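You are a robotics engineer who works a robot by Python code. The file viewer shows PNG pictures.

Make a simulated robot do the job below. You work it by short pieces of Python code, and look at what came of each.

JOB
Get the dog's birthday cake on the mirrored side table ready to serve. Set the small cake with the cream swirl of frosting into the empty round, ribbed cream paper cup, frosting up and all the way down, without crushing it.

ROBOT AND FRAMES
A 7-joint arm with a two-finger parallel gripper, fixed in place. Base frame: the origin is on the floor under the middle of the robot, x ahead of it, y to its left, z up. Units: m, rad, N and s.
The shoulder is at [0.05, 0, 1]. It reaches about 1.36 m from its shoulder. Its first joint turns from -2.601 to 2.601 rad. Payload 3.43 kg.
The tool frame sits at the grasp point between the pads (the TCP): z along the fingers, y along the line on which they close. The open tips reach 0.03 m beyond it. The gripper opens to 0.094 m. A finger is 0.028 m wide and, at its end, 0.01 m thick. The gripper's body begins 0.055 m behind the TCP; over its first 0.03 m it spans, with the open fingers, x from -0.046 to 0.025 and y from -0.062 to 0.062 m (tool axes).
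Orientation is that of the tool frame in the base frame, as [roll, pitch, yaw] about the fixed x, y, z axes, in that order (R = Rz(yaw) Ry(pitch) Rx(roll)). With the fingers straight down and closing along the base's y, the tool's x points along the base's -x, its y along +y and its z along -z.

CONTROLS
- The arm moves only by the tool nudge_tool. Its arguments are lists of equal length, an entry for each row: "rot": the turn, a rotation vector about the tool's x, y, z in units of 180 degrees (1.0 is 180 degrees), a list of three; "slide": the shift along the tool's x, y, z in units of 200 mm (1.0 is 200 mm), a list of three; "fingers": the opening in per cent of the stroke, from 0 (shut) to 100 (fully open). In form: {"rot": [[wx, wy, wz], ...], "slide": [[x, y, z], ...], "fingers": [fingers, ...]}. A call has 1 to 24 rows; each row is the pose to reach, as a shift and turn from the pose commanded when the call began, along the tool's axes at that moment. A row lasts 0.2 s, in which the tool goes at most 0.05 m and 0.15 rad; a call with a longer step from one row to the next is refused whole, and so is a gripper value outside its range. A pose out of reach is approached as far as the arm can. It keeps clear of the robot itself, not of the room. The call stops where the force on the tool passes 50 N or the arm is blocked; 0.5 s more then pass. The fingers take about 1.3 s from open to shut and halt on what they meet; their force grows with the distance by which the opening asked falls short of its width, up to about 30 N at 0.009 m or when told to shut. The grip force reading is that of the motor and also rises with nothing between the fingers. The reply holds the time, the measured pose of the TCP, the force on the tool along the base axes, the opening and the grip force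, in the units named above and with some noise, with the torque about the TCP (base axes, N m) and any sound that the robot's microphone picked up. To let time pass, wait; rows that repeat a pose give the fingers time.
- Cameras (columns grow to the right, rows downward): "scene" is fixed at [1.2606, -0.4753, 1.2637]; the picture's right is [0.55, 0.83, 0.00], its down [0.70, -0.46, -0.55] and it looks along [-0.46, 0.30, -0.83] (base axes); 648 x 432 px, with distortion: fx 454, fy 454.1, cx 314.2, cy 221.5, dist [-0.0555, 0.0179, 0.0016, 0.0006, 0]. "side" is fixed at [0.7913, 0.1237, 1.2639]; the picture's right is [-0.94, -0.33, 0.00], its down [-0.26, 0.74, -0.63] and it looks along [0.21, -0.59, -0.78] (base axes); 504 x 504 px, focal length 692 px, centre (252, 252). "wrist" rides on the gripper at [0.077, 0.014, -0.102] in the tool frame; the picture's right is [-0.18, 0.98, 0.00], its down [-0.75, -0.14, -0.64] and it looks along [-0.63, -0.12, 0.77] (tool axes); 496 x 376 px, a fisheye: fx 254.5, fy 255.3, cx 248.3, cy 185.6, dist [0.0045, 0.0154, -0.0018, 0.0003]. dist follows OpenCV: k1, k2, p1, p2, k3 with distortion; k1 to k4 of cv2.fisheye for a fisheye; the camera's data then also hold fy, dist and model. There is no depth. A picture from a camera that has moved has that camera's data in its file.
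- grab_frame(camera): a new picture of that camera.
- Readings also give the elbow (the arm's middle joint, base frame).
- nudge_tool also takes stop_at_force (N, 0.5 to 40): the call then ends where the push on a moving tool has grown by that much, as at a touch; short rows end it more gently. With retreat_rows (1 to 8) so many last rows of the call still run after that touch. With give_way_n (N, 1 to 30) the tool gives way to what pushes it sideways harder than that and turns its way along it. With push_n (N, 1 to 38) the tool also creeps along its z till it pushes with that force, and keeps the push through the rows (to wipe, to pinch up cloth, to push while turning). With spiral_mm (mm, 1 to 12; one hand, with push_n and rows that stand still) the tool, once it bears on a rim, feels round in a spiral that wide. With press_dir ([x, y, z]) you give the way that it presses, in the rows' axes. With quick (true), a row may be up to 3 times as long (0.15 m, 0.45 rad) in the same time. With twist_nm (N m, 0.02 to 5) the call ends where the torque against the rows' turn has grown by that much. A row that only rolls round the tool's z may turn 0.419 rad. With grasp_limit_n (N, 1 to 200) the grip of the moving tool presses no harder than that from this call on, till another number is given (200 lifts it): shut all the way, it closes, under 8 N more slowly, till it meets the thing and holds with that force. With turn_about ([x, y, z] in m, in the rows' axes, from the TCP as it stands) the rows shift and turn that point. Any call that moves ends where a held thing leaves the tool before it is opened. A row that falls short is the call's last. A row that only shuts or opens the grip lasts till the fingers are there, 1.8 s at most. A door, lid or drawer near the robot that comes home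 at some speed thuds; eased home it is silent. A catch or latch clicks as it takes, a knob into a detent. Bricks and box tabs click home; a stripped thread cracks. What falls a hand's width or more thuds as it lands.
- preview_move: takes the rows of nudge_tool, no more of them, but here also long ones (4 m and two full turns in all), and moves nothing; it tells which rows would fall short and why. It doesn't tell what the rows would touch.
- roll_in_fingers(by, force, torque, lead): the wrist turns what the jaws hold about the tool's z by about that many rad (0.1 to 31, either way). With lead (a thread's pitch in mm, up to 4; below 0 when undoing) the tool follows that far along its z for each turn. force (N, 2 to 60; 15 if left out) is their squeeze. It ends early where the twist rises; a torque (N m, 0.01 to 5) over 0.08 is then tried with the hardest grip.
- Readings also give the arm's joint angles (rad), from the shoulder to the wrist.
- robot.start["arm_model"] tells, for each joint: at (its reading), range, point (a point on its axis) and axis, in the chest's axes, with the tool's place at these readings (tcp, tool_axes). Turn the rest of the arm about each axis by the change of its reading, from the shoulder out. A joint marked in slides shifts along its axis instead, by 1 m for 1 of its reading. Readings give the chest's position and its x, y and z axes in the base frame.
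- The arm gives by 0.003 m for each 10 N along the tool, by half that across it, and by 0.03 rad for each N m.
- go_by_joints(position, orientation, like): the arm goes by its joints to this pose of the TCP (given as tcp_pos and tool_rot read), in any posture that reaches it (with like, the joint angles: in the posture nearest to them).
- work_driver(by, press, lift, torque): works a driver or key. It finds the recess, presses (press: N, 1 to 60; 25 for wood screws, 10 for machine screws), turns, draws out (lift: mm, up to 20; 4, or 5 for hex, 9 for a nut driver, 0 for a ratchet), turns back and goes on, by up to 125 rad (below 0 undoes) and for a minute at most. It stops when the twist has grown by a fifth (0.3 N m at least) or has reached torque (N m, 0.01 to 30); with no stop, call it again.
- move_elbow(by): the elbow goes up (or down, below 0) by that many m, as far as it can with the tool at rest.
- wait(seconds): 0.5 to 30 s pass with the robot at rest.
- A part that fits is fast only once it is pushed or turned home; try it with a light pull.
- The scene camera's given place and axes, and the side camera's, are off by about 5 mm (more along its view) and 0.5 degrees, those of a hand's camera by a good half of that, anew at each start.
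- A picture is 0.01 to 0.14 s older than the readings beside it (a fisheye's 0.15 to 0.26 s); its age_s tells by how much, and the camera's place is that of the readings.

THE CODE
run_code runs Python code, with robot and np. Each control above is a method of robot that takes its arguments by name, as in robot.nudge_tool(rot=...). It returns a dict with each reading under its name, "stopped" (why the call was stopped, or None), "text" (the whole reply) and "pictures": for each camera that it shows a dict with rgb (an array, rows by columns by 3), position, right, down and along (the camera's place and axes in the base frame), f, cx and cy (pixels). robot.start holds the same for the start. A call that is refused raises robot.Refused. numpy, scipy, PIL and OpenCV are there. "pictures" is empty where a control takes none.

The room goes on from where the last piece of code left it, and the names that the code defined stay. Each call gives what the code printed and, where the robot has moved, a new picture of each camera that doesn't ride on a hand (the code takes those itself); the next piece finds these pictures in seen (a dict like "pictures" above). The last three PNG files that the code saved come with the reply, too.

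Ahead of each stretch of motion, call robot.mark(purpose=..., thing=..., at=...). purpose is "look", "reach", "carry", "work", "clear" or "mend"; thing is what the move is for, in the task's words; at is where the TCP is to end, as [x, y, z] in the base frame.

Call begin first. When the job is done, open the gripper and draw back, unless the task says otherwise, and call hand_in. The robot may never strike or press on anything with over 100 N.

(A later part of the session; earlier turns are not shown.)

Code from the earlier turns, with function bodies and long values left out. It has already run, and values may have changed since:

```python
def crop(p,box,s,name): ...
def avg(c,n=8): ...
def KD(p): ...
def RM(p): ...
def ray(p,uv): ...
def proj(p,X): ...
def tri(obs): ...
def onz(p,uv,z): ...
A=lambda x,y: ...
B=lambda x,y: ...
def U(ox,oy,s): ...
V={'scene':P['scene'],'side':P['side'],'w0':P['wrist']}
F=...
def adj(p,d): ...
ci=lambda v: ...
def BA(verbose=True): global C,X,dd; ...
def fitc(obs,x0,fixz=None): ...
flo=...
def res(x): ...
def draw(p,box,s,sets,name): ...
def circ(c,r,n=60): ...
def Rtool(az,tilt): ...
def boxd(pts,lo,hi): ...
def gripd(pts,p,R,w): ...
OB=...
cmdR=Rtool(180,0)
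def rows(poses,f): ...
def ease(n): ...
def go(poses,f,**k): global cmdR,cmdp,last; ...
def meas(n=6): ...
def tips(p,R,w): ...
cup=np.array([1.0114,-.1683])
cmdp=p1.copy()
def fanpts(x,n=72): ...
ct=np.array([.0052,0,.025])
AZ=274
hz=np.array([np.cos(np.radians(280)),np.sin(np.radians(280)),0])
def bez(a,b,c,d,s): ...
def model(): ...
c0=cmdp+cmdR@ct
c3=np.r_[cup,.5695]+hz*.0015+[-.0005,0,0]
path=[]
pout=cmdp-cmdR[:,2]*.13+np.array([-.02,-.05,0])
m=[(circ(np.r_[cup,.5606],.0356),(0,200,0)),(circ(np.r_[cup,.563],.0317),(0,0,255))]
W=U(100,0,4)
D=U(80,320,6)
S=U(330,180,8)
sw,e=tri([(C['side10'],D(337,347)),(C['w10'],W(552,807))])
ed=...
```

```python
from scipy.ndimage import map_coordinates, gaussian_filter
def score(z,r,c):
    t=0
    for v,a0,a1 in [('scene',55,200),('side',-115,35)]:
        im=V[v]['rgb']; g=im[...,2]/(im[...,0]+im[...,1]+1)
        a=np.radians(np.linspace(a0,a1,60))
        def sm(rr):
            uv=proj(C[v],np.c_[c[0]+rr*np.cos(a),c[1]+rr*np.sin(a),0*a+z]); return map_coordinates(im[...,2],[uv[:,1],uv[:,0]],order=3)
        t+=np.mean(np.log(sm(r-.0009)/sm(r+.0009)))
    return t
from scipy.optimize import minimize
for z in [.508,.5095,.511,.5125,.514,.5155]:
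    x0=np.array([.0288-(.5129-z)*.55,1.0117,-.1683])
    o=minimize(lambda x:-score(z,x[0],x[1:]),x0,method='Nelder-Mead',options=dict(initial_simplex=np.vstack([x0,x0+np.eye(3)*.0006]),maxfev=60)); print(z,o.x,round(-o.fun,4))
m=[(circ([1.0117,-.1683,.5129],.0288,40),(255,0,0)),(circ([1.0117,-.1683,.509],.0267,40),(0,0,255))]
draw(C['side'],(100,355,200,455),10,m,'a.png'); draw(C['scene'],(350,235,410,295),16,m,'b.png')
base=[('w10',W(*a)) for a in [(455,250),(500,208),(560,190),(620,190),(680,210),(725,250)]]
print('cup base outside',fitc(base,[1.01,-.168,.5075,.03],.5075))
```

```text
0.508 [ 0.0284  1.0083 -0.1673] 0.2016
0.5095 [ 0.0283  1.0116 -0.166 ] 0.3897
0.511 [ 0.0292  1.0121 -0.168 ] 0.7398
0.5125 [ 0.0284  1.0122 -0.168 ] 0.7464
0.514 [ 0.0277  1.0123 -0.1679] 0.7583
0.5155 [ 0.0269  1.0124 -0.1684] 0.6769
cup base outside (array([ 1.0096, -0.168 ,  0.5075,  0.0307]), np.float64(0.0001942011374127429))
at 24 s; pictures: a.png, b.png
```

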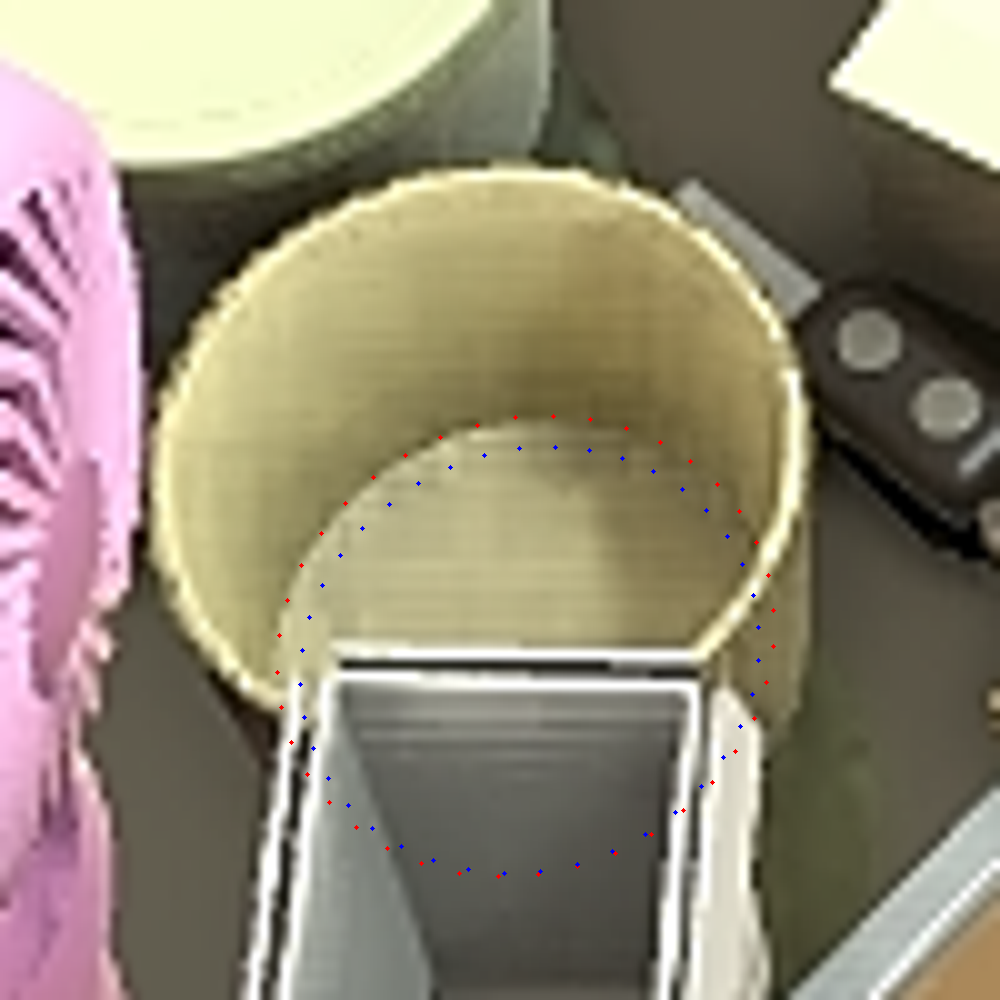

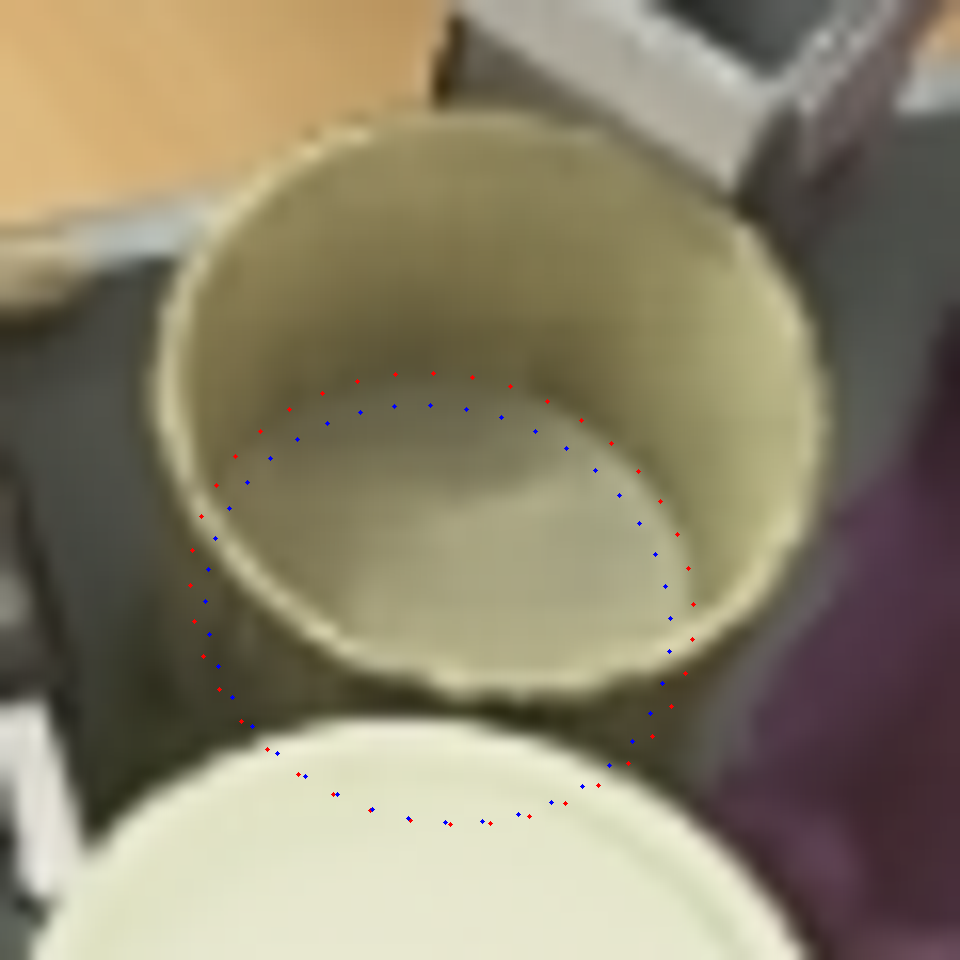

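```python
p0=cmdp.copy(); pout=np.array([.935,-.26,.75]); z=cmdR[:,2]
e=ease(10)
path=[(bez(p0,p0-z*.08,p0-z*.14,pout,s),cmdR) for s in e]
f=[80,80,80,80,100,100,100,100,100,100]
tip=np.r_[cup+.04*np.array([np.cos(np.radians(226)),np.sin(np.radians(226))])+[0,-.0015],.599]
OB['cake']=np.vstack([circ(np.r_[cup,.58],.033),circ(np.r_[cup,.6],.027),circ(np.r_[cup,.615],.018),tip])
cl={k:[gripd(OB[k],p,R,.094*w/100)[1].item() for (p,R),w in zip(path,f)] for k in ['fan','treat','tub','cake']}; print(cl)
assert min(min(v) for v in cl.values())>.003
robot.mark(purpose='clear',thing='small cake in the ribbed cream paper cup',at=pout.tolist())
go(path,f)
for c,n in [('scene','scene11'),('side','side11'),('wrist','w11')]: V[n]=avg(c,6); C[n]=adj(V[n],dd[ci(n)])
crop(C['scene11'],(340,205,430,295),11,'a.png'); crop(C['side11'],(95,345,205,490),8,'b.png'); crop(C['w11'],(100,20,340,220),5,'c.png')
```

```text
{'fan': [0.0128, 0.0144, 0.0247, 0.0442, 0.0512, 0.0601, 0.0743, 0.0896, 0.1031, 0.1088], 'treat': [0.0087, 0.014, 0.0367, 0.0642, 0.093, 0.1197, 0.1411, 0.1541, 0.1619, 0.165], 'tub': [0.01, 0.0198, 0.0428, 0.0691, 0.0953, 0.1164, 0.1326, 0.1442, 0.1531, 0.1567], 'cake': [0.0043, 0.0089, 0.0148, 0.0315, 0.0571, 0.077, 0.0942, 0.1078, 0.117, 0.1208]}
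time: 26.8
tcp_pos: [0.9357, -0.2592, 0.751]
tool_rot: [-3.14, 0.277, -1.498]
wrist_force: [-0.1, 0.5, -0.5]
torque: [0.0, 0.01, 0.0]
width: 0.0936
finger_force: 0.2
joint angles: [0.34, 1.51, 0.223, 0.222, 0.257, -1.62, -1.984]
elbow: [0.8454, -0.2822, 0.9489]
joints allow a turn about the tool's z of: [4.887, -0.873]
chest position: [0.0001, -0.0004, 0.9992]
chest axes: [[1.0, 0.0, 0.0], [0.0, 1.0, 0.0], [0.0, 0.0, 1.0]]
at 27 s; pictures: scene, side, a.png, b.png, c.png
```

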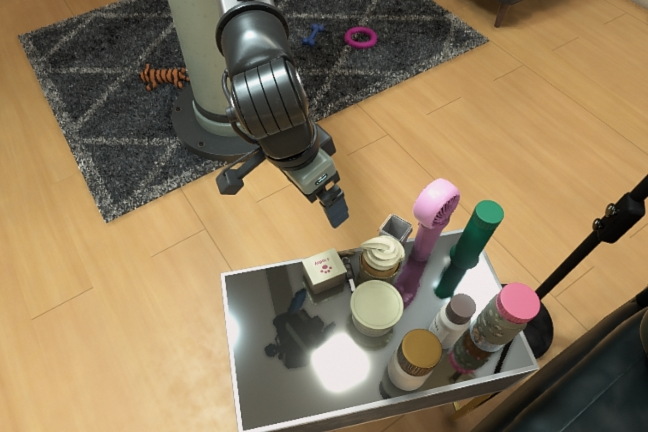

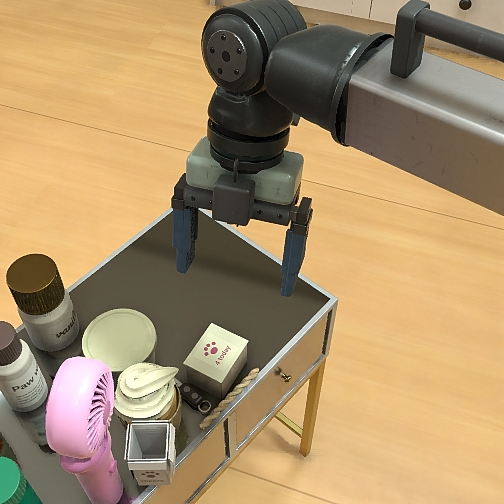

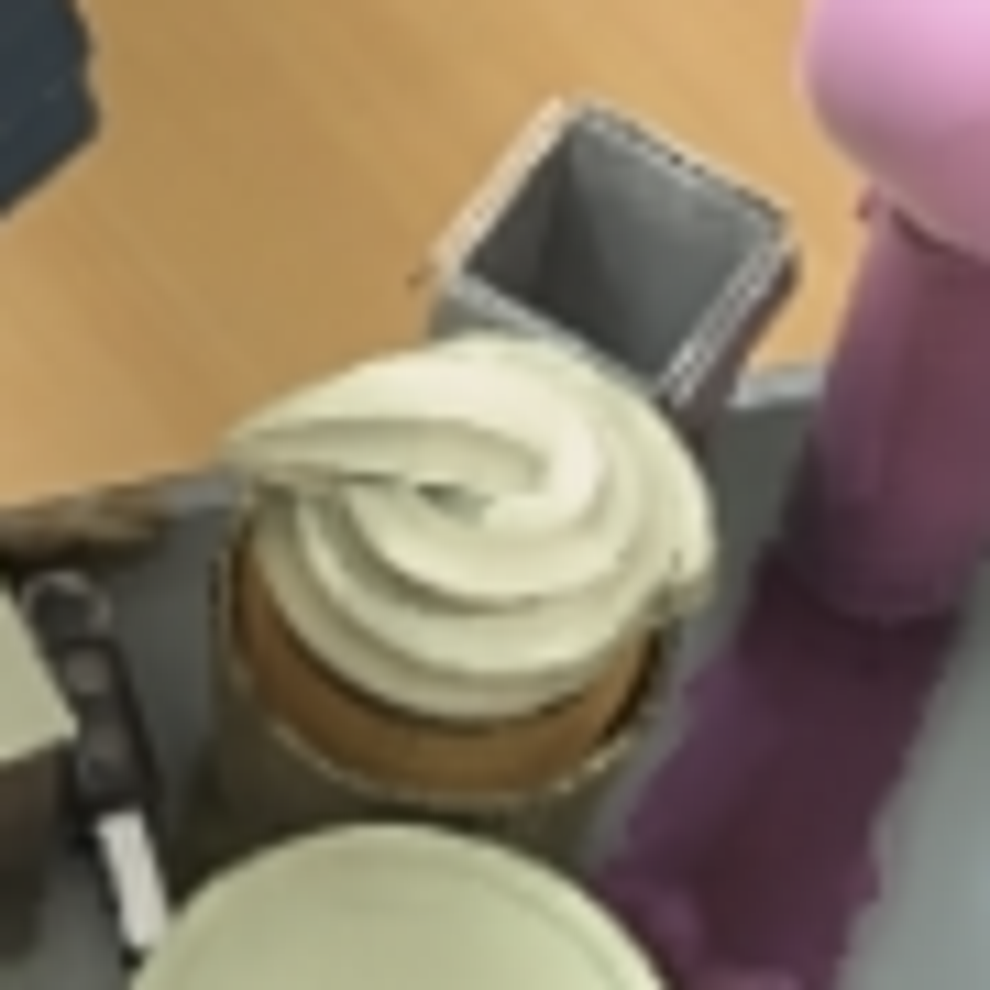

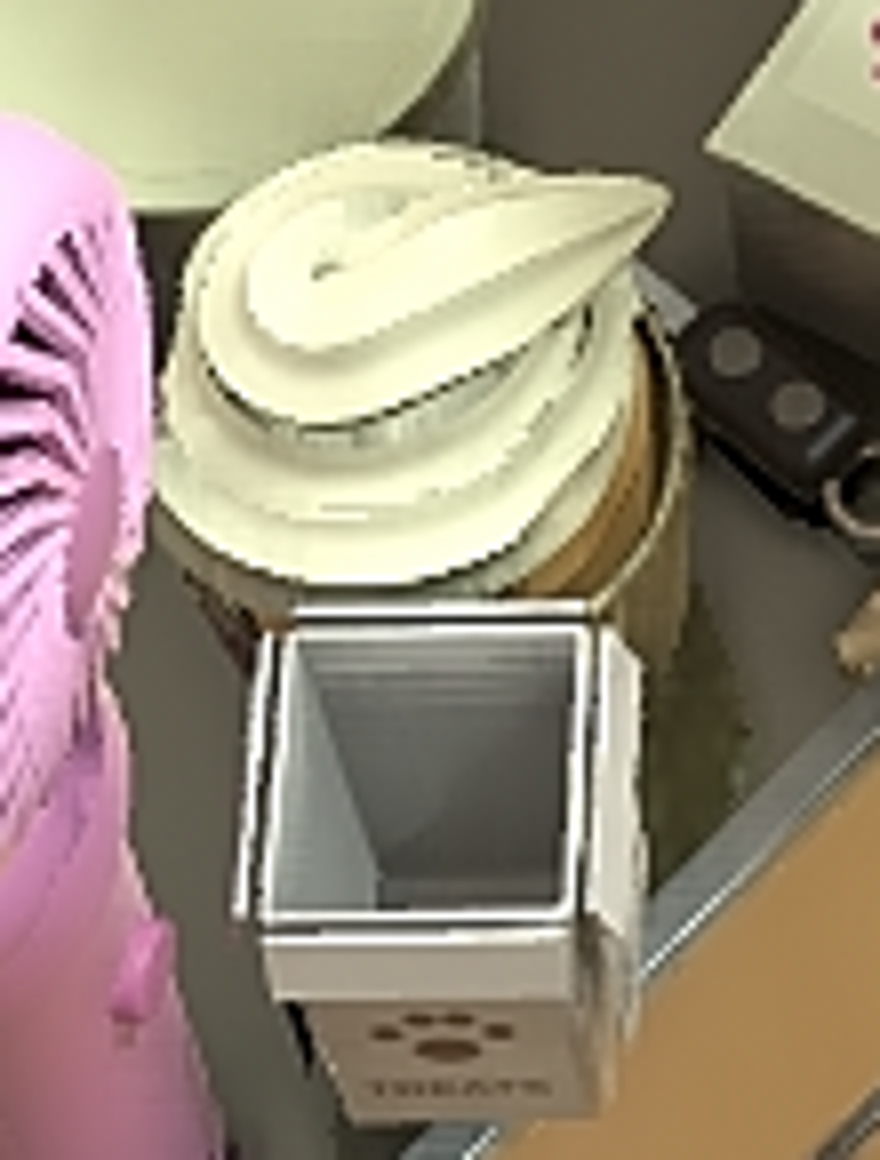

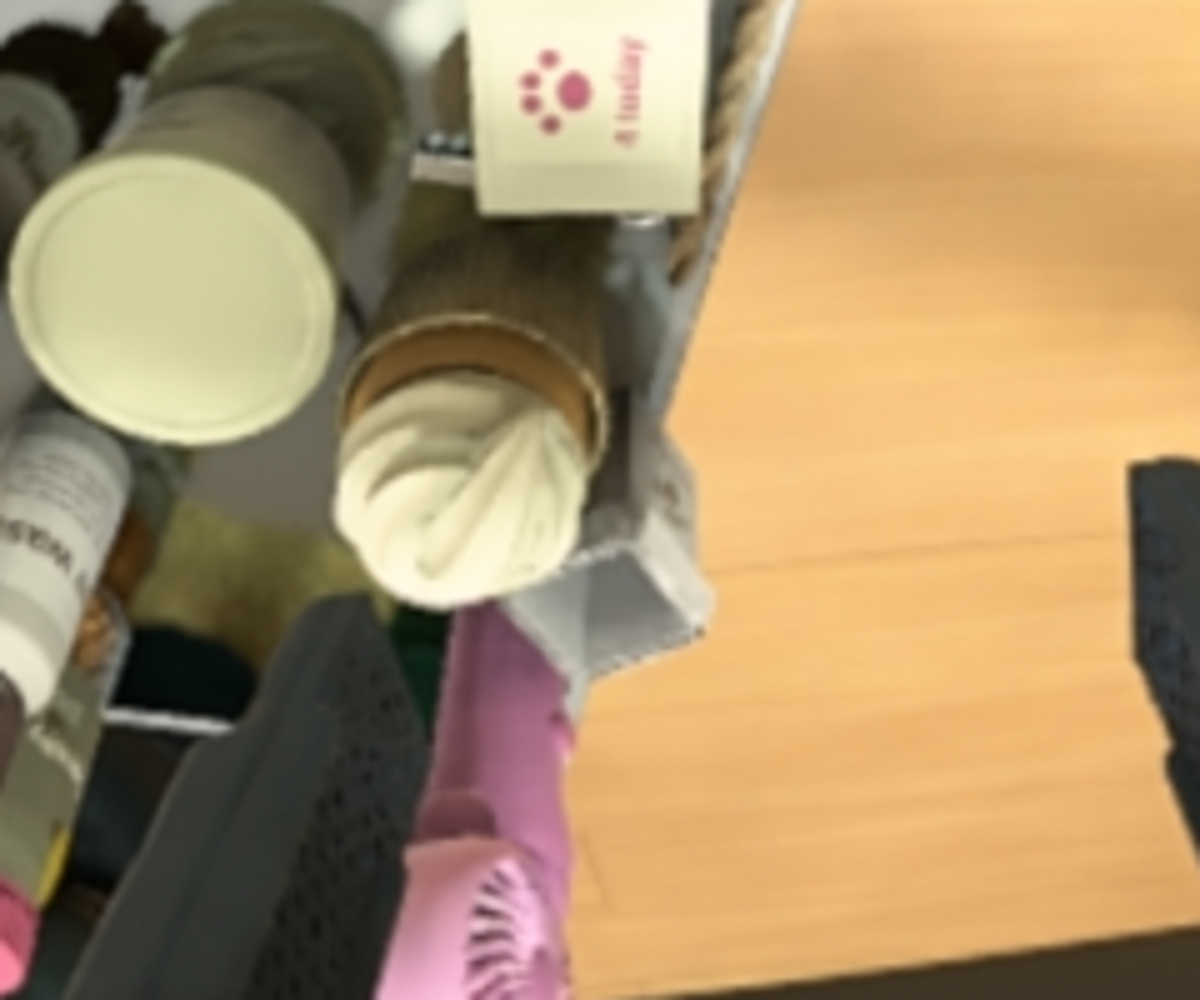

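```python
S=U(340,205,11); D=U(95,345,8)
for n,a,b in [('tip',S(222,443),D(673,192)),('sw',S(535,480),D(325,272)),('tr2',S(778,232),D(268,915)),('tr4',S(455,272),D(585,632))]:
    x,e=tri([(C['scene11'],a),(C['side11'],b)]); x0,_=tri([(C['scene'],F[n]['scene']),(C['side'],F[n]['side'])]); print(n,x,x-x0,e)
```

```text
tip [ 0.9838 -0.1972  0.5987] [-0.029   0.2234  0.0063] [array([-0.4, -0.1]), array([-0.6,  0.2])]
sw [ 1.0194 -0.1661  0.6089] [-0.0418  0.2554  0.003 ] [array([-0.3, -0.1]), array([-0.5,  0.1])]
tr2 [ 0.9959 -0.0924  0.5834] [ 0.0002  0.0005 -0.0003] [array([-0.1, -0. ]), array([-0.2,  0.1])]
tr4 [ 0.9732 -0.1408  0.5839] [ 0.0012  0.0007 -0.0025] [array([-0.1, -0. ]), array([-0.2,  0.1])]
at 27 s; pictures: none, as the robot has not moved
```

Request:
hand_in()

```text
Handed in.
```

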